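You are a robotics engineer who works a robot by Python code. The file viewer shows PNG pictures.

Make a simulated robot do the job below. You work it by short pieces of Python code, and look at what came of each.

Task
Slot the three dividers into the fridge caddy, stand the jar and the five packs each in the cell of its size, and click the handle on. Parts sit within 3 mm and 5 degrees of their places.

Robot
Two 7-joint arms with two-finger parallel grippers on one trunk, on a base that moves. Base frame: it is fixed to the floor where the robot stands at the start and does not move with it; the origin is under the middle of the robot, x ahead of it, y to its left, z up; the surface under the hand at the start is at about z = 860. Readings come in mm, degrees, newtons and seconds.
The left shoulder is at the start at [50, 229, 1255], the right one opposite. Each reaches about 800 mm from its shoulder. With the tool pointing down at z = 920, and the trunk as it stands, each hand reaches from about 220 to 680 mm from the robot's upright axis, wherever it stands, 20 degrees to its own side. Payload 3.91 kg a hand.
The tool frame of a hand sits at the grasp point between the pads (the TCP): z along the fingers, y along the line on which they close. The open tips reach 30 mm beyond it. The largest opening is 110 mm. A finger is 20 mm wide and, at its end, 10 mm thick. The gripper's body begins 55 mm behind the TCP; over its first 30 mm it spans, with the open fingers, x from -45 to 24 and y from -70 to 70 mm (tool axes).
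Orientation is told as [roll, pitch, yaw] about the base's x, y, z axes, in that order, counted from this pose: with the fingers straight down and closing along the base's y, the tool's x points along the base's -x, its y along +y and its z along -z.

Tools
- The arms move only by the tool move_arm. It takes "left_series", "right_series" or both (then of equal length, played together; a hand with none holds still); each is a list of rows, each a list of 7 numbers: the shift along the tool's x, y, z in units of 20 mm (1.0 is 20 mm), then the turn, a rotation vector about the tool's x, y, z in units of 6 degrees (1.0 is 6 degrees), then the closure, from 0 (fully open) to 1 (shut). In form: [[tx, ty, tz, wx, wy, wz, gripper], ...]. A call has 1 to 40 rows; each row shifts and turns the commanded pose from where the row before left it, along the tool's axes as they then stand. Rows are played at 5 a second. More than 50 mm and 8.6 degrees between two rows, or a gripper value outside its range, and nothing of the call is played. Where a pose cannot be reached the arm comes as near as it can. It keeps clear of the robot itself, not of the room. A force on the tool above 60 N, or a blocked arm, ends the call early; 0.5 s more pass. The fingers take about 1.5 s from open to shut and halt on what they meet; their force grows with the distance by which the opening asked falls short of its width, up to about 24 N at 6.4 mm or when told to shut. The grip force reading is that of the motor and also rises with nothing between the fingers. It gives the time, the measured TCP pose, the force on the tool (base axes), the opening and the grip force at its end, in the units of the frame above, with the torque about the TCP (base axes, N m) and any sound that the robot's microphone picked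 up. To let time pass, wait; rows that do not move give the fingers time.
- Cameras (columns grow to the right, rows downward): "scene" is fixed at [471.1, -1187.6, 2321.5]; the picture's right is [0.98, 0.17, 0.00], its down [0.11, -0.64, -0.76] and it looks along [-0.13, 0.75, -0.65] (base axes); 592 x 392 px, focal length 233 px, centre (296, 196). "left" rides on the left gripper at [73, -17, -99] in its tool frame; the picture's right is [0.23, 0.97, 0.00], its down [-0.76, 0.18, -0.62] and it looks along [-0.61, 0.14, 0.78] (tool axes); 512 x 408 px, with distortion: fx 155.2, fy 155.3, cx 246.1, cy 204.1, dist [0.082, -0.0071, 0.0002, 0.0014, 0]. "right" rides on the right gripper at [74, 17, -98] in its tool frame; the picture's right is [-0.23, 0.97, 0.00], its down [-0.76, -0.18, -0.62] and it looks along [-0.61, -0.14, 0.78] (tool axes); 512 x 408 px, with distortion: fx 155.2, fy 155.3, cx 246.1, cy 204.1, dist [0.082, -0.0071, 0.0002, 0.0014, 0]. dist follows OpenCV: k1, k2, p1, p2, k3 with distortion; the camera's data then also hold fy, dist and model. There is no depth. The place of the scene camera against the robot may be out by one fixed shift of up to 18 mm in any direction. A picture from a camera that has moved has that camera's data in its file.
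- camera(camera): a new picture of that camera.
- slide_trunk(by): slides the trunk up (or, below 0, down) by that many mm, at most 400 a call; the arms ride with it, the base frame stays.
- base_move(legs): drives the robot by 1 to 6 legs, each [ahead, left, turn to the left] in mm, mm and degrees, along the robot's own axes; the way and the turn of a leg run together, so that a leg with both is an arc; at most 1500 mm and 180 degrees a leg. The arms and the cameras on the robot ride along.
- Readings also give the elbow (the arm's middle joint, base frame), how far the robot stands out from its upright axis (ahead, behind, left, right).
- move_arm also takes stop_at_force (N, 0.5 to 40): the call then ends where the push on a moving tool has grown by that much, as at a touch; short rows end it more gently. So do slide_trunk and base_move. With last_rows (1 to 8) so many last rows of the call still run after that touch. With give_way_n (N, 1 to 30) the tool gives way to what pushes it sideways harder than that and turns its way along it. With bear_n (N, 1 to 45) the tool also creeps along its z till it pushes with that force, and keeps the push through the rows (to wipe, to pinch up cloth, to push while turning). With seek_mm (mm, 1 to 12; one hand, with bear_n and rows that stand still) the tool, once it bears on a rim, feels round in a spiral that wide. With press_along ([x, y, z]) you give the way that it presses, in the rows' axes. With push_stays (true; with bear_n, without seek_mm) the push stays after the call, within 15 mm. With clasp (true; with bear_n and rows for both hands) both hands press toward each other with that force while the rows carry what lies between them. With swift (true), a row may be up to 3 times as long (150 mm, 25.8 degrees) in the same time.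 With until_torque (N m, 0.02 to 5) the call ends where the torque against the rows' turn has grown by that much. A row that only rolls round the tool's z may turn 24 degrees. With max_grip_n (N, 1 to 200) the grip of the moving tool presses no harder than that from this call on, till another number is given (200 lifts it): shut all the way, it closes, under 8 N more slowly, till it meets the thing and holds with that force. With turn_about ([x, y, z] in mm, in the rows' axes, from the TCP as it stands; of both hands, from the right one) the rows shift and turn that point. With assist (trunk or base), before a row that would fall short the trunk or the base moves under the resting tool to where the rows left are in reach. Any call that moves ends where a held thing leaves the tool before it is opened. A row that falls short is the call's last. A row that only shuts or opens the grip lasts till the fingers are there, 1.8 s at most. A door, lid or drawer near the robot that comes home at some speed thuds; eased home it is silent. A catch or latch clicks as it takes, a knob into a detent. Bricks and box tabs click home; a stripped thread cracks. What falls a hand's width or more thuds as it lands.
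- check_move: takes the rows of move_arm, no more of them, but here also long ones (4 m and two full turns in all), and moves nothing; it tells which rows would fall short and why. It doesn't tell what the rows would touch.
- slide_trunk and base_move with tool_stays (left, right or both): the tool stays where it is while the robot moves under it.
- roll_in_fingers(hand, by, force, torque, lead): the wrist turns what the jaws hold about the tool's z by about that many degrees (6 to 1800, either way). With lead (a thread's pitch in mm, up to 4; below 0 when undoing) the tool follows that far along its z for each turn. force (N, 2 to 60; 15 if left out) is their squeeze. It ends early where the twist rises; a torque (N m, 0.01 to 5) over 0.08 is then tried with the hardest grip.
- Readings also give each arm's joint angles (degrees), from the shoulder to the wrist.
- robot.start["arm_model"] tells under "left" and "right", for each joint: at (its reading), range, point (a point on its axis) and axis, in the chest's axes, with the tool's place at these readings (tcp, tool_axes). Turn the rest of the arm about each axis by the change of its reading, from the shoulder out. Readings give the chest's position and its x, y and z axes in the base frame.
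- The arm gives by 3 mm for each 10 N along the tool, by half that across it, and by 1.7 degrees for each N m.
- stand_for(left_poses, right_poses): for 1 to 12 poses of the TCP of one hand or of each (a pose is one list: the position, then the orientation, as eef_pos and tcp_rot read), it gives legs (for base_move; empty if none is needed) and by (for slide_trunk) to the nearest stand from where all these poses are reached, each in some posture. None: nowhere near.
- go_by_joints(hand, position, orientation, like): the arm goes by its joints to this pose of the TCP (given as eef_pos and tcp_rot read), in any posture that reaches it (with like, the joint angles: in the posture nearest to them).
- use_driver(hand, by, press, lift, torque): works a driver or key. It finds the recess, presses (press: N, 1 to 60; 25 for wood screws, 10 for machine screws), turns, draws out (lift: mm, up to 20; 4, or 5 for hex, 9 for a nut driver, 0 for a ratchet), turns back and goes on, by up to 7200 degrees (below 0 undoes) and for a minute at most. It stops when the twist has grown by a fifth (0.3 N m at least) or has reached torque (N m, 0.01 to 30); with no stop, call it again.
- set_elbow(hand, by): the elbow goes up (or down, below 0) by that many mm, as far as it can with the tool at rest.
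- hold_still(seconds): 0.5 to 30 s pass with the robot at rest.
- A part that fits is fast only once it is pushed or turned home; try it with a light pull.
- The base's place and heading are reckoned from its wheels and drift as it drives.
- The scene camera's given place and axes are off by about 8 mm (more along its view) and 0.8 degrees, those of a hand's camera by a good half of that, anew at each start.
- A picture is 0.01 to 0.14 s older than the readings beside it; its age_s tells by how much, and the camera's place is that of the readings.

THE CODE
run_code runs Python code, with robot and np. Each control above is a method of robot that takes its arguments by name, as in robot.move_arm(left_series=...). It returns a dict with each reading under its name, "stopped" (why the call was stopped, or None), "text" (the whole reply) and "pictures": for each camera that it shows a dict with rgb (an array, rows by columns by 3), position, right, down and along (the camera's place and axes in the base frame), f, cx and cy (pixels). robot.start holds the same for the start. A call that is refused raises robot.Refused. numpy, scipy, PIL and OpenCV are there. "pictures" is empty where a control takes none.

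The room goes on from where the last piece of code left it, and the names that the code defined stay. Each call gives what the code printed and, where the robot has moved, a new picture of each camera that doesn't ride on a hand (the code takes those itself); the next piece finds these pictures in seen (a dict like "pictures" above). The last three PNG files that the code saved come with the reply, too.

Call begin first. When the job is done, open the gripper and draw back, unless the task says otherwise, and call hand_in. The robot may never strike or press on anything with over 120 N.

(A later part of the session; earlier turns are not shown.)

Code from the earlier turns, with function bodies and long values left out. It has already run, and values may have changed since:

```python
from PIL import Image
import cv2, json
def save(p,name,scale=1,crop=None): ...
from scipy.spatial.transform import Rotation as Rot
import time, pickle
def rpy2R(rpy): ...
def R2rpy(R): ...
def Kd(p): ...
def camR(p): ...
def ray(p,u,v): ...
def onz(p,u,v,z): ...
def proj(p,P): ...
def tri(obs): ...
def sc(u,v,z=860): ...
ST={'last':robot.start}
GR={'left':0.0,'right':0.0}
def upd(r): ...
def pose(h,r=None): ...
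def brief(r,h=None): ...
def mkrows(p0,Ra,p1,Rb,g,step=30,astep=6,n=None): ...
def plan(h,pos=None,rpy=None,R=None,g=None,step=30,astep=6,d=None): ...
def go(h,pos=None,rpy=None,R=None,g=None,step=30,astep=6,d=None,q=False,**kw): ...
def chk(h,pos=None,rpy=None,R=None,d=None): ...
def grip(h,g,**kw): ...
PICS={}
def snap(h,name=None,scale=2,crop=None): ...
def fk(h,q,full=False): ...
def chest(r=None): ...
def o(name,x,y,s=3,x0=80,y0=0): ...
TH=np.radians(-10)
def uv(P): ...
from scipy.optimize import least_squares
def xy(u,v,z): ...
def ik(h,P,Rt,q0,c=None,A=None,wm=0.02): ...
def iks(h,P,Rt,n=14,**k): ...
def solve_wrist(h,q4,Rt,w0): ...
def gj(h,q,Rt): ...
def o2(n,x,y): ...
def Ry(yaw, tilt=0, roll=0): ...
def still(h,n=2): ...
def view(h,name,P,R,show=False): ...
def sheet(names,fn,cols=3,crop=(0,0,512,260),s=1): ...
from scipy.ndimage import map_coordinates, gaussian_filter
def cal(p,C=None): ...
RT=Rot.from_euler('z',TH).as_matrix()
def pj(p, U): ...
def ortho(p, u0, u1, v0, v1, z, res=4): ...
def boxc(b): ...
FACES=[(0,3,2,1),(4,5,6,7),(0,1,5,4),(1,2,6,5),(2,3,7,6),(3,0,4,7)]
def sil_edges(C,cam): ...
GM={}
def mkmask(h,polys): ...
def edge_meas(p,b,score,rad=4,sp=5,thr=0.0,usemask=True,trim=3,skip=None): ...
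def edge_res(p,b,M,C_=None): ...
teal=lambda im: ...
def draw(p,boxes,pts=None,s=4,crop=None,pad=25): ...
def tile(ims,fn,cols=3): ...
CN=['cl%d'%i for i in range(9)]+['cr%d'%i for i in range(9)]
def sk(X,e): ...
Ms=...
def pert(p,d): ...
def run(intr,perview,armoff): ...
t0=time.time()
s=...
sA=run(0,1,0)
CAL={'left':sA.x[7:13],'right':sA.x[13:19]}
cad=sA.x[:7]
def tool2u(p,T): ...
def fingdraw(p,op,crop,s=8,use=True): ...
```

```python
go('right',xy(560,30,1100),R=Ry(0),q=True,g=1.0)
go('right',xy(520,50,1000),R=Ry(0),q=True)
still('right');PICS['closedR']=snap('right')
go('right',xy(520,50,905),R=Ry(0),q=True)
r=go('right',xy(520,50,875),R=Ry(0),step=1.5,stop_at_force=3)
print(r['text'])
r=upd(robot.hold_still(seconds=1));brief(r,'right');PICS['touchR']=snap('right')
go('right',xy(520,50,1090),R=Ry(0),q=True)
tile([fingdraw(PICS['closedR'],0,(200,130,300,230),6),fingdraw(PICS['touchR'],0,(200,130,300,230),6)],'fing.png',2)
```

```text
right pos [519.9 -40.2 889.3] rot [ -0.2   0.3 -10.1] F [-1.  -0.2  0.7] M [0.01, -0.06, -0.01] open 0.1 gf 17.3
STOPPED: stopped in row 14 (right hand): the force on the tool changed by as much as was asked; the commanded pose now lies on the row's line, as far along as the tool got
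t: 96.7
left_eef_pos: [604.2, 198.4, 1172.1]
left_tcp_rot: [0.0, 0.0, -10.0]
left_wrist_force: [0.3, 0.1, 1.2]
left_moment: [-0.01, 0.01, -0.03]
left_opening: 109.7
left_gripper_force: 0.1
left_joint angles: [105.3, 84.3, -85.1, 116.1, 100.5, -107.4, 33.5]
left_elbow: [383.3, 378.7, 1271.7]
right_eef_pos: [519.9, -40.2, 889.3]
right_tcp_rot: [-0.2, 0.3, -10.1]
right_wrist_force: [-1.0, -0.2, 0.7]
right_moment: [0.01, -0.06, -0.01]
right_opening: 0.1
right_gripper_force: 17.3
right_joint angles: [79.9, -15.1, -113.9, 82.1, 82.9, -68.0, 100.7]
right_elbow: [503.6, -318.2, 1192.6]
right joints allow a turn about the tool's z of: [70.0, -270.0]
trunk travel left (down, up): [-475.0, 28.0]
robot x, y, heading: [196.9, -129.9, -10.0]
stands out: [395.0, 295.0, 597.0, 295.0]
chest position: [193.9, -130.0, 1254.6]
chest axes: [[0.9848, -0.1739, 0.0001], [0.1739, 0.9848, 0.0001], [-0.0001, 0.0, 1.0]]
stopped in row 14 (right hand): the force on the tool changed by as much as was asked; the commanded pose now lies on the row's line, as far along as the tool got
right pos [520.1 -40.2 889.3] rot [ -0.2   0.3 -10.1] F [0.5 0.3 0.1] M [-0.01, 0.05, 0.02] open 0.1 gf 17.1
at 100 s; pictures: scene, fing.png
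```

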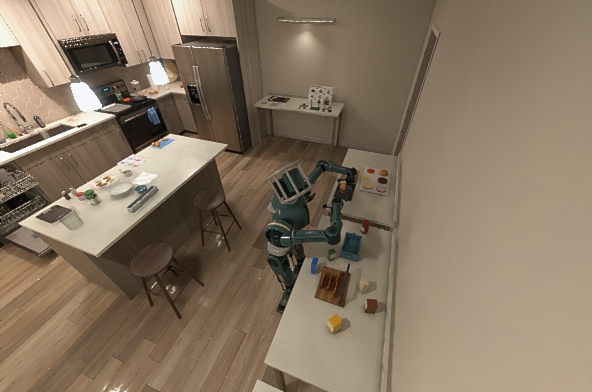

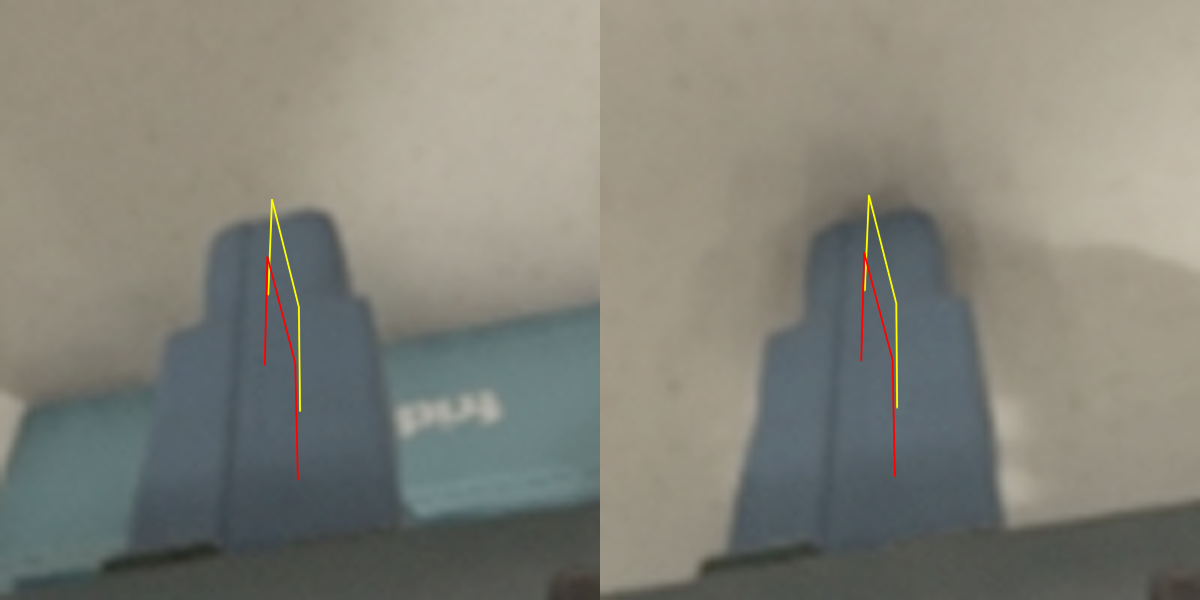

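```python
MOUNT={}
for h,pre in (('left','cl'),('right','cr')):
    Ts=[];Rs=[]
    for i in range(9):
        p=PICS[pre+str(i)];P,R=p['tcp'];Ts.append(R.T@(p['position']-P));Rs.append(R.T@camR(p))
    Rm=Rot.from_matrix(Rs).mean();MOUNT[h]=(np.mean(Ts,0),Rm.as_matrix())
    print(h,np.mean(Ts,0),np.std(Ts,0).round(2).tolist(),np.degrees((Rot.from_matrix(Rs)*Rm.inv()).as_rotvec()).std(0).round(2).tolist())
def zc(x,y,c,s=8): return (c[0]+(x+.5)/s-.5,c[1]+(y+.5)/s-.5)
FP={'left':[((1,-1),zc(402,108,(130,135))),((-1,-1),zc(411,281,(130,135))),((1,1),zc(203,140,(285,160))),((-1,1),zc(131,268,(285,160)))],
    'right':[((1,-1),zc(434,147,(135,160))),((-1,-1),zc(498,270,(135,160))),((1,1),zc(149,137,(290,135))),((-1,1),zc(144,298,(290,135)))]}
def toolcam(h,C_=None):
    p=dict(PICS['cl0' if h=='left' else 'cr0']);T,R=MOUNT[h]
    p['position']=RT@T;p['right'],p['down'],p['along']=(RT@R).T
    return cal(p,C_)   # pj() of tool coordinates
def run2():
    def f(x,ret=False):
        C_={'left':x[7:13],'right':x[13:19]};out=[]
        for i,(n,M) in enumerate(zip(CN,Ms)):
            p=dict(PICS[n]);k=0 if p['hand']=='left' else 1
            if k: p['position']=p['position']+x[26:29]
            p=pert(p,x[29+6*i:35+6*i])
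            out.append((edge_res(p,x[:7],M,C_)+x[19])/.25/3)
        fe=[]
        for h in FP:
            pc=toolcam(h,C_)
            for (sx,sy),a in FP[h]: fe+=list(pj(pc,np.array([sx*(10+x[20]),sy*(55+x[21]),30+x[22]]))[0]-a)
        pri=np.r_[x[7:19]/np.tile([.5,.5,.5,6,6,6],2),x[19]/.5,x[20:26]/1.,x[26:29]/2,x[29:]/np.tile([.15,.15,.15,.4,.4,.4],18),(x[5]-859.5)/.7,np.array(fe)/.35]
        return (out,fe) if ret else np.concatenate(out+[pri])
    s=least_squares(f,np.r_[cad,CAL['left'],CAL['right'],np.zeros(118)],loss='soft_l1',f_scale=1.5,max_nfev=25)
    e,fe=f(s.x,True);e=np.concatenate(e)*.75
    print('cad',np.round(s.x[:7],2).tolist(),'L',np.round(s.x[7:13],2).tolist(),'R',np.round(s.x[13:19],2).tolist(),'rest',np.round(s.x[19:29],2).tolist(),'med',np.median(np.abs(e)).round(3),np.round(fe,1))
    return s
sB=run2();CAL={'left':sB.x[7:13],'right':sB.x[13:19]};cad=sB.x[:7]
def grid(im,u0,u1,v0,v1,res,st=10):
    im=np.clip(255*(im/255.)**.7,0,255).astype(np.uint8)
    for u in range(int(np.ceil(u0/st)*st),int(u1),st):
        y=int(round((u1-u)*res));cv2.line(im,(0,y),(8,y),(255,255,0));cv2.putText(im,str(u),(9,y+4),0,.35,(255,255,0))
    for v in range(int(np.ceil(v0/st)*st),int(v1),st):
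        x=int(round((v1-v)*res));cv2.line(im,(x,0),(x,8),(255,255,0))
        if v%(2*st)==0: cv2.putText(im,str(v),(x-10,20),0,.35,(255,255,0))
    return im
def og(n,u0,u1,v0,v1,z,res=4): return grid(ortho(PICS[n] if isinstance(n,str) else n,u0,u1,v0,v1,z,res),u0,u1,v0,v1,res)
tile([og(n,595,745,-90,165,cad[6],3.5) for n in ('cl0','cr0','cl7','cr7')],'o.png',2)
```

```text
left [ 72.8 -17.5 -98.2] [1.19, 0.97, 0.72] [0.08, 0.06, 0.08]
right [ 74.8  17.8 -98.9] [0.75, 0.82, 0.53] [0.04, 0.08, 0.09]
cad [670.03, 36.33, -0.12, 125.88, 193.28, 859.75, 930.0] L [-0.09, 0.12, 0.24, -0.46, 6.77, 6.03] R [-0.36, -0.28, -0.28, -0.18, 7.84, -4.39] rest [-0.1, -0.58, 1.67, -1.24, -0.0, 0.0, 0.0, 0.04, -1.56, -0.43] med 0.124 [ 0.1  0.  -0.1 -0.1  0.2 -0.5 -0.2  0.4 -0.2  0.   0.1  0.  -0.1  0.4 -0.1 -0.4]
at 100 s; pictures: o.png
```

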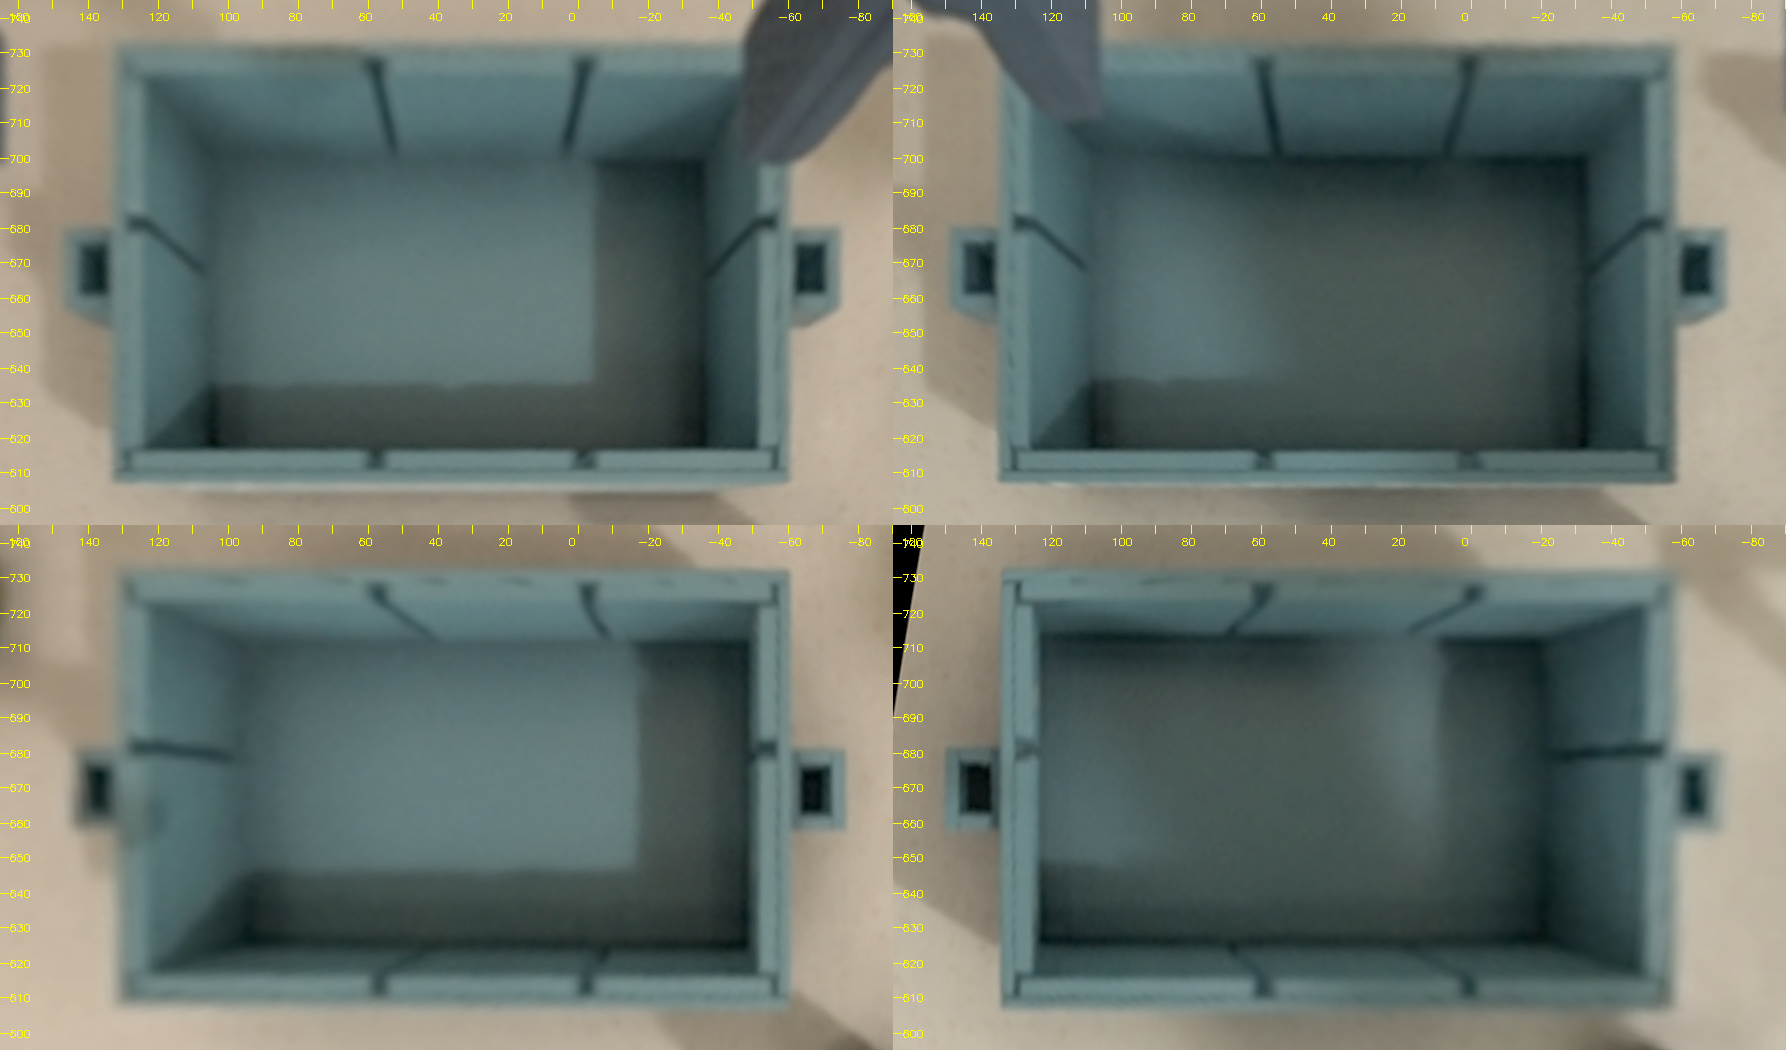

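```python
def viatcp(p,w=1.0):
    P,R=p['tcp'];T,Rm=MOUNT[p['hand']];q=dict(p)
    q['position']=p['position']*(1-w)+w*(P+R@T)
    Rc=Rot.from_matrix([camR(p),R@Rm]).mean(weights=[1-w+1e-9,w+1e-9]).as_matrix()
    q['right'],q['down'],q['along']=Rc.T;return q
for w in (0,.5,1):
    Ps=[viatcp(PICS[n],w) for n in CN]
    def f(x):
        C_={'left':x[7:13],'right':x[13:19]};out=[]
        for p,M in zip(Ps,Ms):
            p=dict(p)
            if p['hand']=='right': p['position']=p['position']+x[19:22]
            out.append(edge_res(p,x[:7],M,C_))
        return np.concatenate(out+[(x[7:19]-np.r_[CAL['left'],CAL['right']])/np.tile([.3,.3,.3,1,1,1],2)])
    s=least_squares(f,np.r_[cad,CAL['left'],CAL['right'],0,0,0],loss='soft_l1',f_scale=.4)
    print(w,round(s.cost,1),np.round(s.x,2).tolist())
for n in CN:
    p=PICS[n];print(n,uv(p['position']-viatcp(p)['position']),p['age_s'])
```

```text
0 92.8 [670.27, 36.12, -0.01, 126.3, 194.01, 860.07, 931.22, -0.38, 0.24, 0.16, -0.86, 6.58, 3.23, -0.76, -0.5, -0.54, 1.73, 7.44, -7.97, 0.07, -2.21, -0.86]
0.5 72.5 [670.46, 37.02, -0.21, 125.7, 193.0, 862.31, 932.97, -0.18, 0.19, 0.35, -0.48, 8.39, 3.59, -0.69, -0.5, -0.3, 1.22, 8.0, -6.96, -0.02, -1.12, 0.1]
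1 106.0 [670.74, 37.79, -0.38, 125.35, 192.49, 863.99, 934.62, 0.03, 0.19, 0.54, -0.38, 10.49, 3.47, -0.66, -0.46, -0.11, 0.55, 8.48, -6.61, 0.04, -0.21, 1.06]
cl0 [-0.4 -0.9  0.4] 0.05
cl1 [ 0.3 -0.8 -0.1] 0.05
cl2 [ 1.5 -0.4  1.1] 0.051
cl3 [ 0.7 -2.7 -0.5] 0.052
cl4 [-0.6  0.3 -1. ] 0.052
cl5 [-0.9 -1.1  0.3] 0.054
cl6 [ 0.1 -1.1  0.1] 0.055
cl7 [-1.6 -1.5 -1.1] 0.055
cl8 [-0.1  1.2  0.3] 0.023
cr0 [ 0.   0.2 -1.1] 0.025
cr1 [-1.1 -1.  -0.2] 0.025
cr2 [ 0.9  1.1 -0.4] 0.026
cr3 [ 0.1 -0.6  0.5] 0.027
cr4 [-0.4  0.4  0.6] 0.028
cr5 [-0.4  0.   0.2] 0.029
cr6 [0.  0.6 0.5] 0.03
cr7 [-1.5 -1.1 -0.3] 0.03
cr8 [-0.3  1.5  0.5] 0.032
at 100 s; pictures: none, as the robot has not moved
```

```python
for n in CN: PICS[n]=viatcp(PICS[n],.5)
sB=run2();CAL={'left':sB.x[7:13],'right':sB.x[13:19]};cad=sB.x[:7]
CMD={h:[*pose(h),1] for h in ('left','right')}
def resync(h): CMD[h]=[*pose(h),1]
def fuse(h,P,R):
    p0,R0_,n=CMD[h];k=max(1/(n+1),.15)
    if np.linalg.norm(P-p0)>4: print('  (resync',h,P-p0,')');CMD[h]=[P,R,1];return
    CMD[h]=[p0+k*(P-p0),Rot.from_matrix([R0_,R]).mean(weights=[1-k,k]).as_matrix(),n+1]
def go(h,pos=None,rpy=None,R=None,g=None,step=30,astep=6,d=None,q=False,hold=0,free=True,**kw):
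    p0,Ra,n=CMD[h]
    p1=p0.copy() if pos is None else np.array(pos,float)
    if d is not None: p1=p1+RT@np.array(d,float)
    Rb=R if R is not None else (Ra if rpy is None else rpy2R(rpy))
    if g is not None: GR[h]=g
    rows=mkrows(p0,Ra,p1,Rb,GR[h],step,astep)+[[0,0,0,0,0,0,float(GR[h])]]*hold
    while rows:
        r=upd(robot.move_arm(**{h+'_series':rows[:40]},**kw)); rows=rows[40:]
        if r['stopped']: break
    if r['stopped'] or 'out of reach' in r['text'] or any(k in kw for k in ('bear_n','give_way_n')): resync(h)
    else:
        CMD[h]=[p1,Rb,n]
        if free: fuse(h,*pose(h))
    if not q or r['stopped'] or 'out of reach' in r['text']: br(r,h)
    return r
STD=('t:','left_','right_','trunk travel','robot x','stands out','chest ','left joints allow','right joints allow')
def br(r,h):
    P,R=pose(h,r);a=R2rpy(RT.T@R)
    print(h,'uv',uv(P),'rpy',a,'F',uv(np.array(r[h+'_wrist_force'])),'M',(RT.T@np.array(r[h+'_moment'])).round(2).tolist(),'open',r[h+'_opening'],'gf',r[h+'_gripper_force'])
    for l in r['text'].split('\n'):
        if not l.startswith(STD): print('  >',l)
def snap(h,name=None):
    p=robot.camera(camera=h)['pictures'][h]
    if h!='scene':
        p['tcp']=pose(h); p['hand']=h; p['open']=ST['last'][h+'_opening']; p['cmd']=CMD[h][:2]; p=viatcp(p,.5)
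    if name: PICS[name]=p
    return p
def view(h,name,P,R,g=None):
    go(h,P,R=R,q=True,step=35,astep=7,hold=2,g=g)
    p=snap(h,name)
    print(name,uv(pose(h)[0]),np.array(ST['last'][h+'_tcp_rot']),ST['last'][h+'_joint angles'])
    return p
go('right',xy(540,0,1110),R=Ry(0),q=True,g=0.0)
go('right',xy(540,-280,1110),R=Ry(0),q=True)
VR=[((520,-290,1060),Ry(0,-10)),((600,-290,1070),Ry(0,0)),((700,-290,1080),Ry(0,15)),((620,-300,1080),Ry(90,0)),((620,-280,1080),Ry(-80,0)),((760,-290,1090),Ry(0,10))]
for i,(P,R) in enumerate(VR): view('right','k%d'%i,xy(*P),R)
sheet(['k%d'%i for i in range(6)],'sheet.png',2,s=1.8)
```

```text
cad [670.2, 37.04, -0.11, 125.75, 193.02, 860.02, 930.37] L [-0.07, 0.23, 0.3, -0.78, 7.01, 6.27] R [-0.38, -0.27, -0.28, -0.2, 7.95, -4.14] rest [-0.13, -0.62, 1.43, -1.7, 0.0, -0.0, -0.0, 0.05, -0.79, -0.47] med 0.123 [ 0.1  0.  -0.1 -0.1  0.2 -0.5 -0.2  0.3 -0.2  0.   0.1  0.  -0.1  0.4 -0.1 -0.4]
k0 [ 520.9 -291.1 1060. ] [  0.1  -9.9 -10.2] [95.8, 61.1, -98.5, 143.9, 79.0, -84.6, 83.6]
k1 [ 599.4 -289.9 1070.1] [ 0.2  0.1 -9.9] [95.5, 52.9, -95.5, 120.5, 92.4, -87.3, 67.2]
k2 [ 700.2 -289.  1080.4] [-0.2 15.4 -9.8] [93.9, 35.7, -94.9, 81.3, 104.3, -98.8, 45.8]
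k3 [ 619.3 -299.2 1080. ] [ 0.2  0.2 80.2] [94.5, 52.8, -92.8, 116.0, 92.8, -89.9, -27.0]
k4 [ 619.8 -280.2 1079.3] [ -0.2  -0.4 -89.9] [97.2, 49.1, -95.2, 115.4, 94.4, -88.6, 145.8]
k5 [ 759.6 -289.3 1088.8] [  0.   10.1 -10. ] [93.2, 29.2, -91.7, 66.9, 98.8, -98.9, 38.2]
at 118 s; pictures: scene, sheet.png
```

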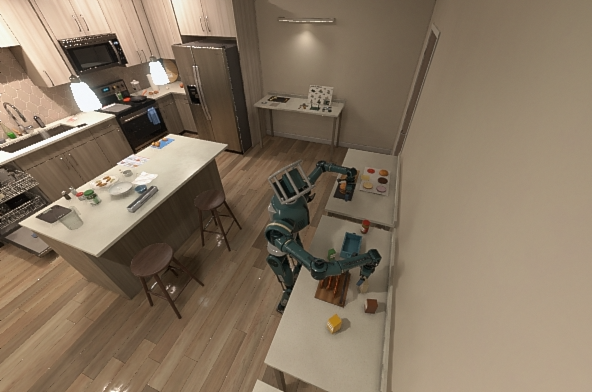

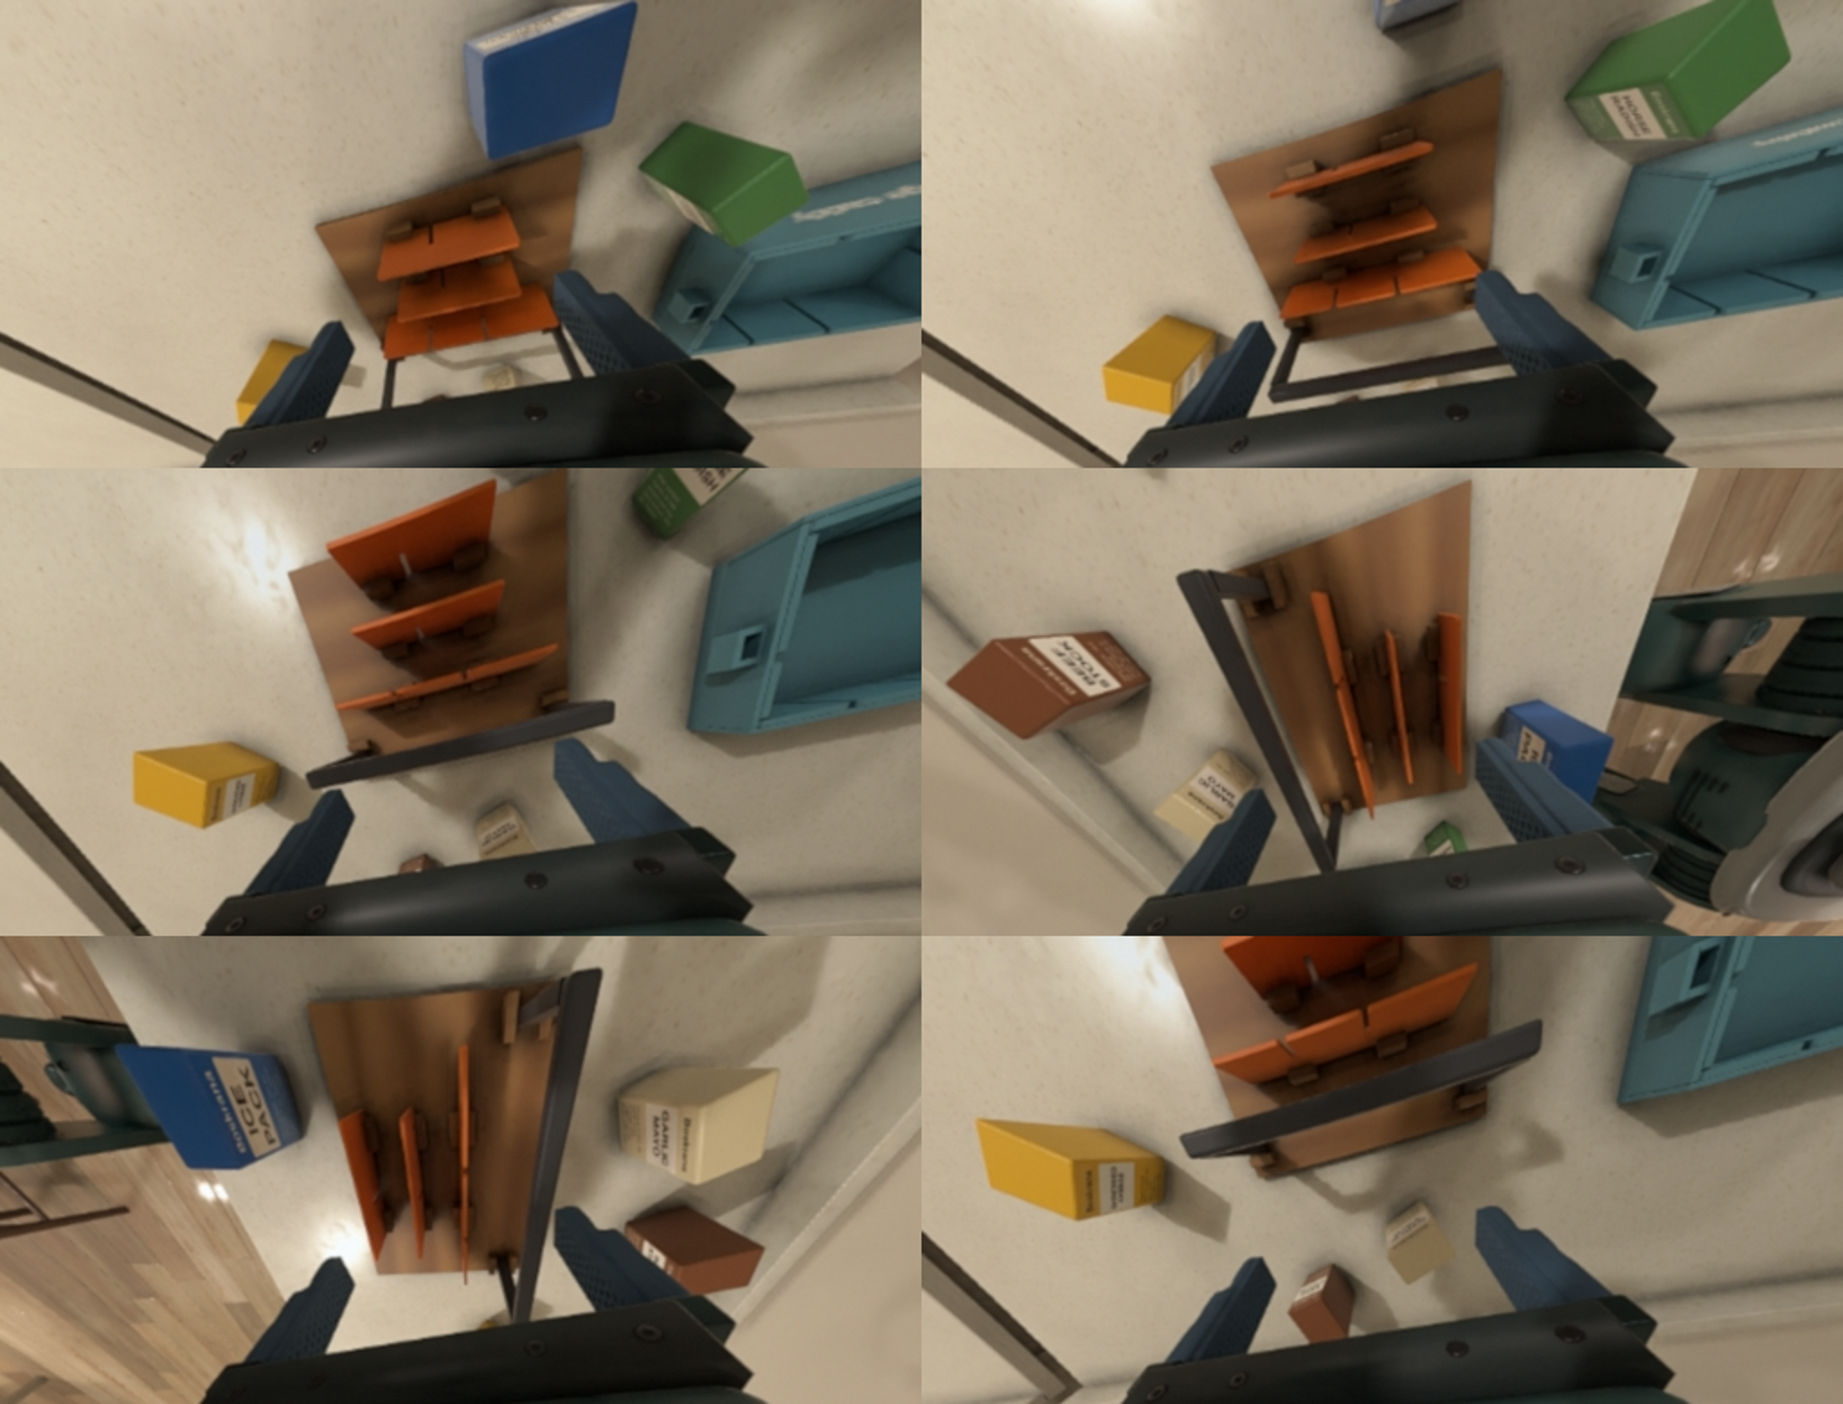

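```python
def sh(names,x,y,cols=2,s=1.8,w=512,h=260):
    X=(x+.5)/s-.5;Y=(y+.5)/s-.5;i=int(X//w)+cols*int(Y//h);return (cal(PICS[names[i]]),X%w,Y%h)
KN=['k%d'%i for i in range(6)]
def T(n,names,pts,**k):
    X,e=tri([sh(names,*a,**k) for a in pts]);print(n,uv(X),np.abs(e).max());return uv(X)
T('L-right',KN,[(386,357),(1281,317),(337,709),(1319,593),(466,1283),(1214,1063)])
T('L-left',KN,[(557,646),(1373,818),(464,1046),(1477,966)])
T('s1-right',KN,[(378,277),(1271,195),(329,549),(1456,615),(380,1257)])
T('s1-left',KN,[(520,246),(1432,145),(495,481),(1462,769),(341,1118)])
T('s2-right',KN,[(397,319),(1296,259),(354,631),(1388,632),(420,1257)])
T('s2-left',KN,[(520,294),(1436,225),(503,581),(1411,783),(402,1116)])
T('H-right',KN,[(1271,397),(308,782),(1186,573),(1183,1147)])
T('H-left',KN,[(613,712),(590,969),(1542,1035)])
def vortho(p,A,B,z0,z1,res=4):
    p=cal(PICS[p] if isinstance(p,str) else p);A=np.array(A,float);B=np.array(B,float);L=np.linalg.norm(B-A)
    ss=np.arange(0,L,1/res);zs=np.arange(z1,z0,-1/res);S_,Z=np.meshgrid(ss,zs)
    P=np.c_[A[None,:2]+S_.ravel()[:,None]*((B-A)/L)[None,:2],Z.ravel()]
    m=pj(p,P).astype(np.float32)
    im=cv2.remap(p['rgb'],m[:,0].reshape(Z.shape),m[:,1].reshape(Z.shape),cv2.INTER_CUBIC)
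    im=np.clip(255*(im/255.)**.7,0,255).astype(np.uint8)
    k=int(abs(B[1]-A[1])>abs(B[0]-A[0]))
    for z in range(int(np.ceil(z0/10)*10),int(z1),10):
        y=int(round((z1-z)*res));cv2.line(im,(0,y),(8,y),(255,255,0));cv2.putText(im,str(z),(9,y+4),0,.35,(255,255,0))
    for v in range(int(np.ceil(min(A[k],B[k])/10)*10),int(max(A[k],B[k])),10):
        x=int(round((v-A[k])/(B[k]-A[k])*L*res));cv2.line(im,(x,0),(x,8),(255,255,0))
        if v%20==0: cv2.putText(im,str(v),(x-12,20),0,.35,(255,255,0))
    return im
```

```text
L-right [ 635.5 -380.2  940.2] 2.6
L-left [ 634.2 -198.9  939.9] 1.3
s1-right [ 546.1 -348.8  935.8] 2.3
s1-left [ 544.3 -233.9  940.8] 2.7
s2-right [ 590.7 -349.1  936.5] 1.7
s2-left [ 589.7 -233.4  941.4] 1.9
H-right [ 683.9 -397.2  997.6] 1.3
H-left [ 682.8 -183.6 1000.3] 2.1
at 118 s; pictures: none, as the robot has not moved
```

```python
ims=[vortho('k0',(633,-170),(634.5,-410),860,960,3.5),vortho('k5',(636,-170),(637.5,-410),860,960,3.5),
vortho('k0',(543,-170),(544.5,-410),860,960,3.5),vortho('k2',(546,-170),(547.5,-410),860,960,3.5),
vortho('k0',(588,-170),(589.5,-410),860,960,3.5),vortho('k2',(591,-170),(592.5,-410),860,960,3.5)]
tile(ims,'v.png',2)
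tile([og(n,520,710,-410,-170,940,3.5) for n in ('k1','k2','k3','k4')],'o.png',2)
```

```text
at 118 s; pictures: v.png, o.png
```

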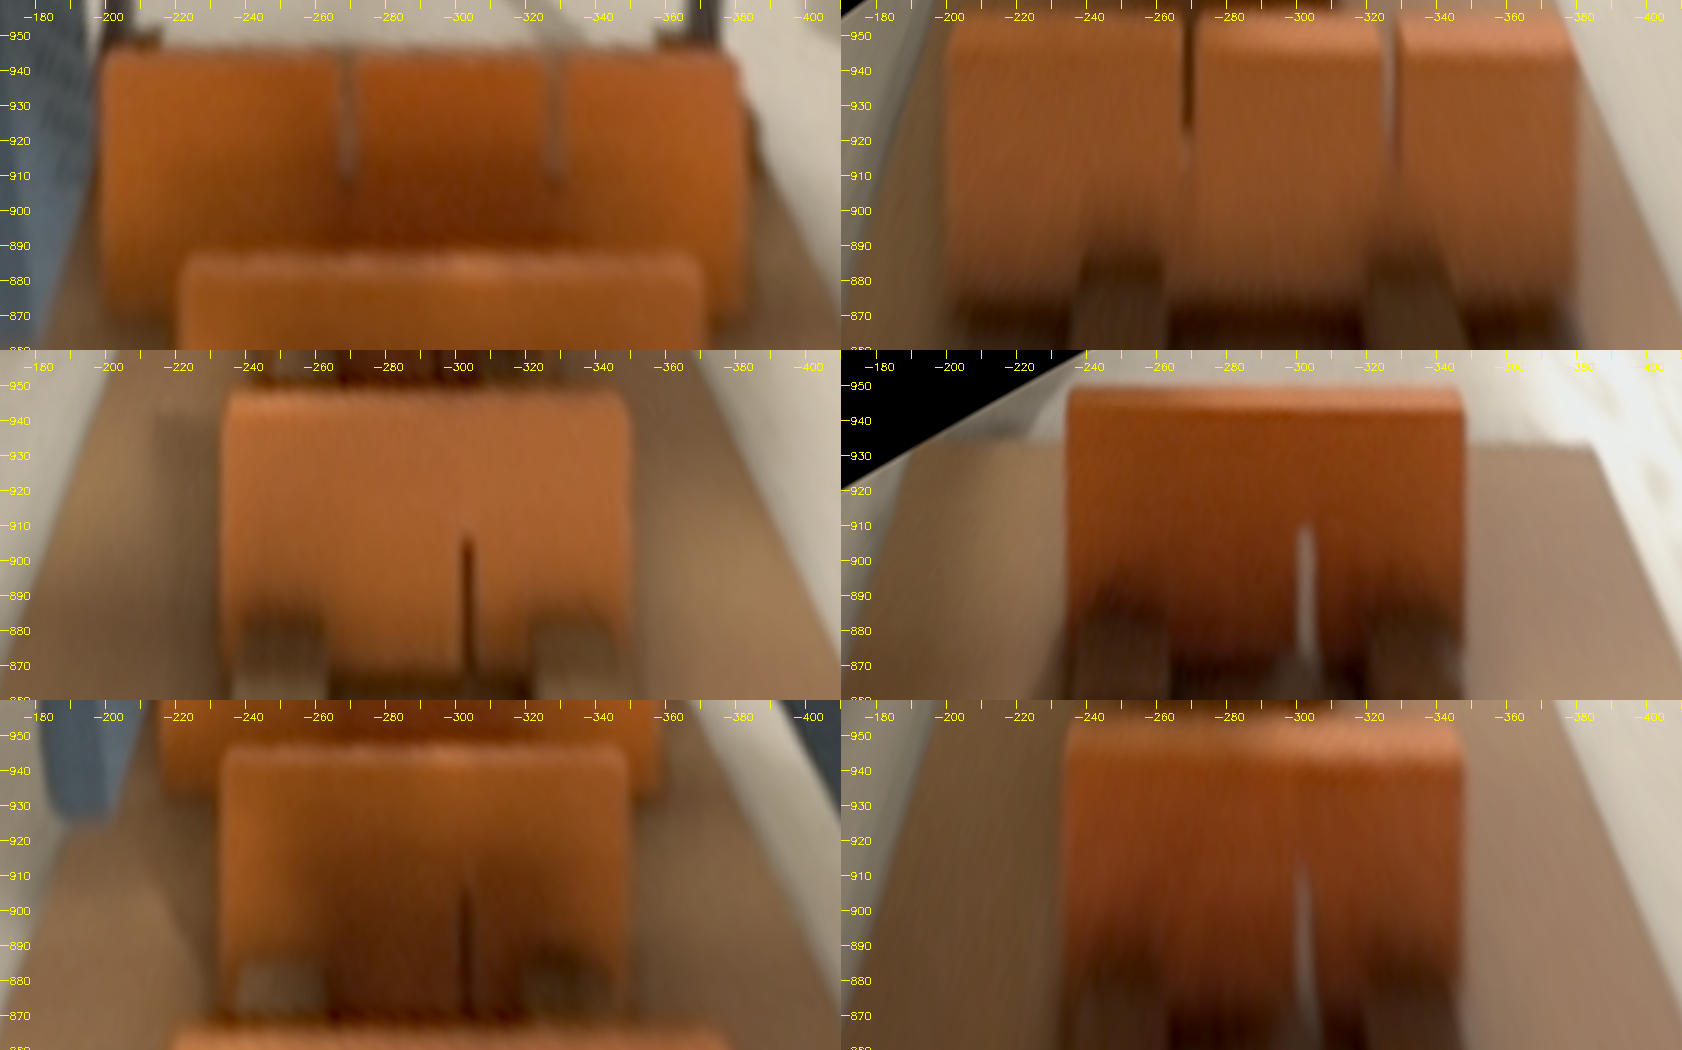

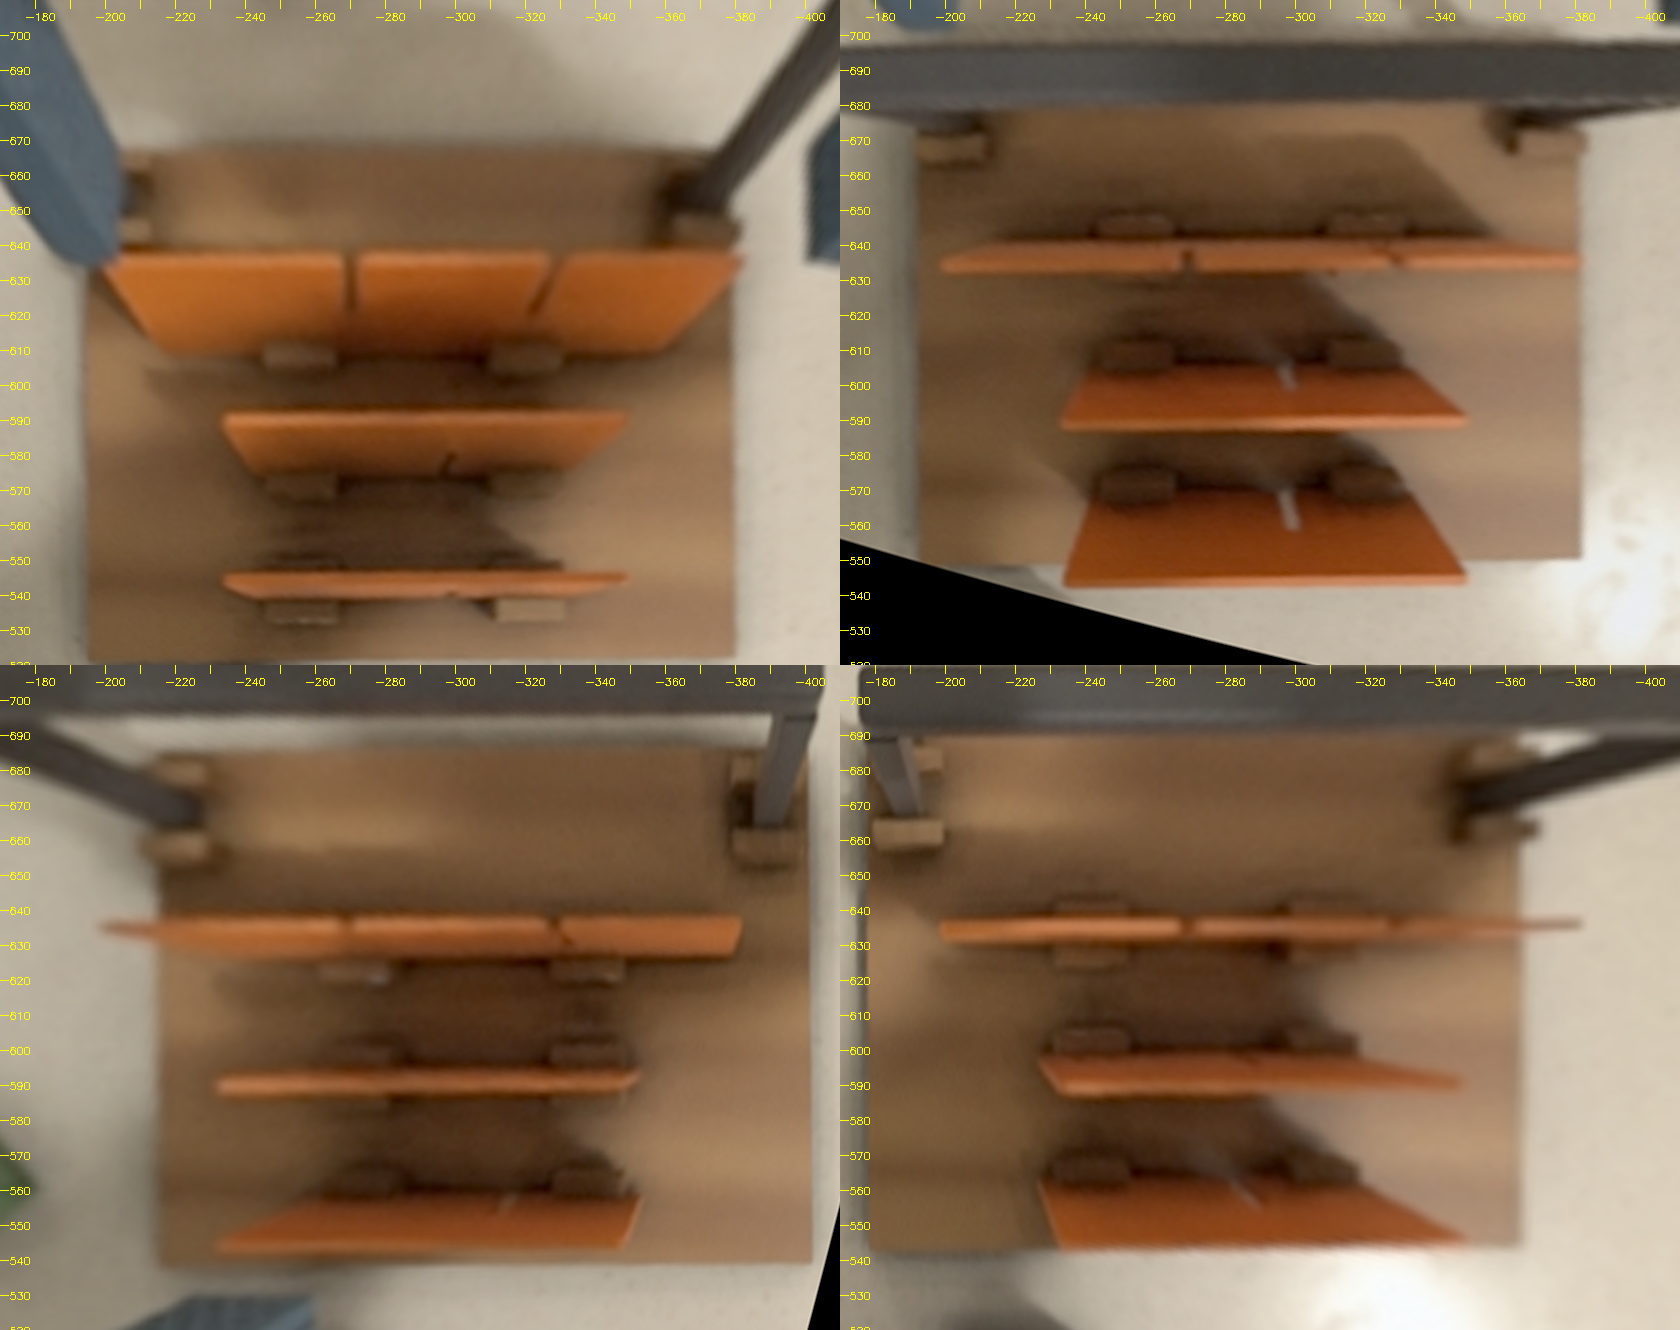

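```python
def fitbox(names,b,score,rads=(6,4,3,2),thr=3,fix=(),skip=None,sp=3,trim=4,pri=None,usemask=True,quiet=False):
    b=np.array(b,float);fr=[i for i in range(7) if i not in fix];b0=b.copy()
    Ps=[PICS[n] if isinstance(n,str) else n for n in names]
    for rad in rads:
        Ms=[edge_meas(p,b,score,rad,sp,thr,usemask,trim,skip) for p in Ps]
        def f(x):
            bb=b.copy();bb[fr]=x
            return np.concatenate([edge_res(p,bb,M) for p,M in zip(Ps,Ms)]+[(x-b0[fr])*.01])
        s=least_squares(f,b[fr],loss='cauchy',f_scale=.6);b[fr]=s.x
    if not quiet: print(np.round(b,1).tolist(),'med',np.median(np.abs(s.fun)).round(2),[len(M) for M in Ms])
    return b,Ms
dark=lambda im:-im[...,0]
hb,Mh=fitbox(KN[1:],[683,-290.5,0.3,14,216,990,1000],dark,thr=6)
tile([draw(PICS[n],[hb],M[:,3:5],3) for n,M in zip(KN[1:],Mh)],'fit.png')
tile([vortho('k1',(677,-160),(677,-420),860,1020,3.2),vortho('k5',(690,-160),(690,-420),860,1020,3.2),vortho('cr5',(677,-160),(677,-420),860,1020,3.2),vortho('cr0',(677,-160),(677,-420),860,1020,3.2)],'v.png',2)
```

```text
[683.1, -289.8, 0.3, 12.5, 213.9, 988.6, 999.3] med 0.38 [128, 114, 137, 120, 122]
at 118 s; pictures: v.png
```

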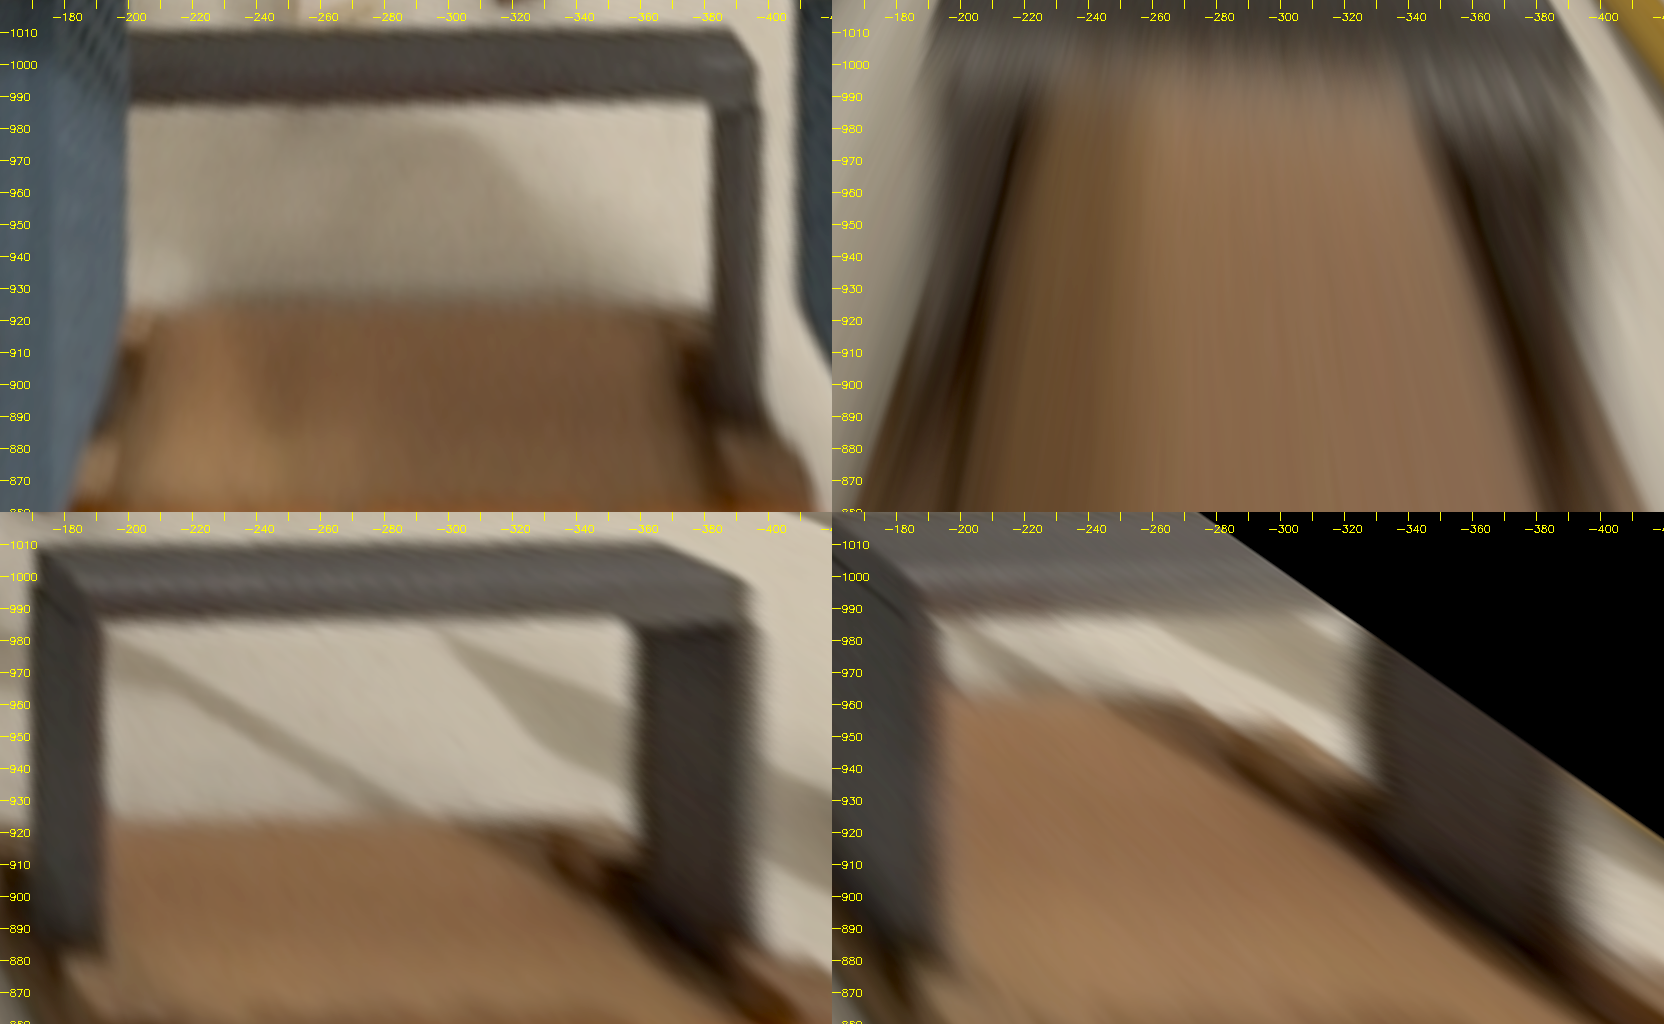

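```python
go('right',xy(635.7,-291,1085),R=Ry(90.3),g=0.78,q=True,hold=2)
go('right',xy(635.7,-291,990),hold=2,step=20)
snap('right','g0')
go('right',xy(635.7,-291,955),hold=2,step=8,stop_at_force=5)
p=snap('right','g1')
LD=[635.7,-290.3,0.3,3,181.5,870,942]
tile([draw(PICS['g0'],[LD],s=4,crop=(170,0,330,250)),draw(p,[LD],s=4,crop=(170,0,330,250))],'g.png',2)
```

```text
right uv [ 635.5 -290.5  989.7] rpy [ 0.1  0.1 90.2] F [ 0.2 -0.7  0.9] M [-0.01, 0.02, -0.01] open 24.5 gf 0.2
right uv [ 636.2 -290.3  954.6] rpy [ 0.1  0.1 90.2] F [-0.1 -0.7  0.3] M [-0.01, -0.01, 0.01] open 24.5 gf 0.0
at 125 s; pictures: scene, g.png
```

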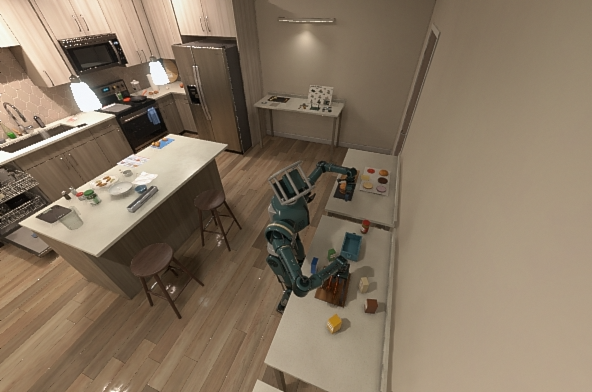

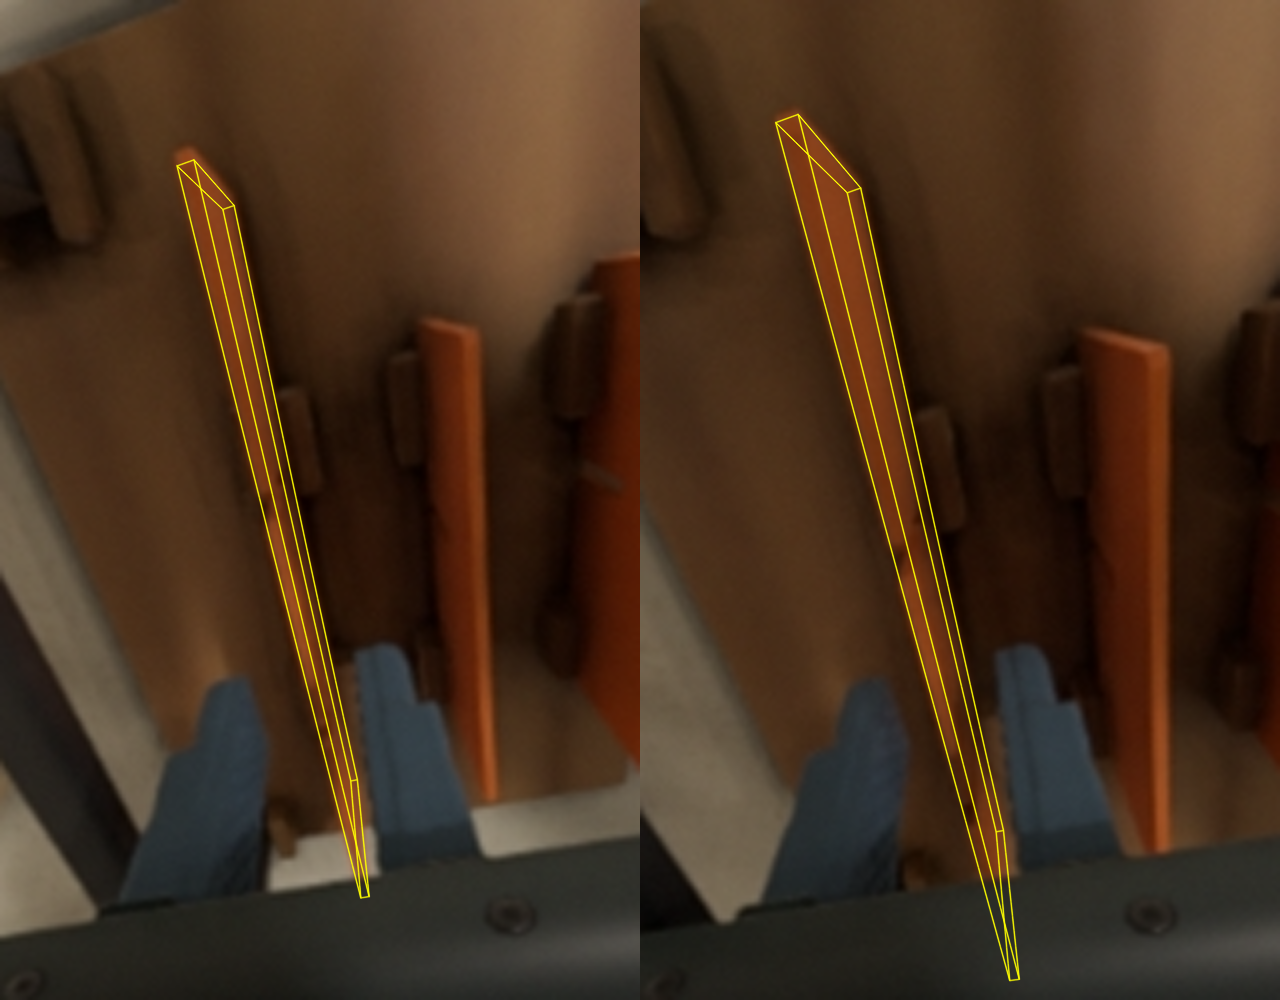

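```python
r=go('right',g=1.0,hold=3,free=False)
snap('right','g2');GP=CMD['right'][:2]
r=go('right',d=[0,0,25],step=5,hold=1,stop_at_force=8)
r=go('right',d=[0,0,120],step=20,hold=2)
snap('right','g3')
def heldbox(b,P0,P1):
    # box b grasped at tool pose P0, now tool at P1 (upright motions only)
    (p0,Ra),(p1,Rb)=P0,P1;dR=RT.T@Rb@Ra.T@RT
    c=np.array([b[0],b[1],(b[5]+b[6])/2]);c2=uv(p1)+dR@(c-uv(p0));dy=np.degrees(np.arctan2(dR[1,0],dR[0,0]));h=(b[6]-b[5])/2
    return [c2[0],c2[1],b[2]+dy,b[3],b[4],c2[2]-h,c2[2]+h]
b=heldbox(LD,GP,CMD['right'][:2])
tile([draw(PICS['g2'],[LD],s=4,crop=(170,0,330,250)),draw(PICS['g3'],[b],s=4,crop=(170,0,330,250))],'g.png',2)
```

```text
right uv [ 635.8 -290.4  954.6] rpy [ 0.   0.1 90.2] F [-0.2 -0.1  1. ] M [-0.02, -0.01, -0.01] open 2.0 gf 23.6
right uv [ 635.6 -290.9  979. ] rpy [ 0.   0.1 90.2] F [ 0.5 -0.3 -0.6] M [0.01, 0.02, 0.0] open 2.0 gf 24.0
right uv [ 635.2 -290.2 1100. ] rpy [ 0.   0.1 90.2] F [ 0.8 -0.4 -1. ] M [-0.01, -0.0, 0.01] open 2.0 gf 24.2
at 130 s; pictures: scene, g.png
```

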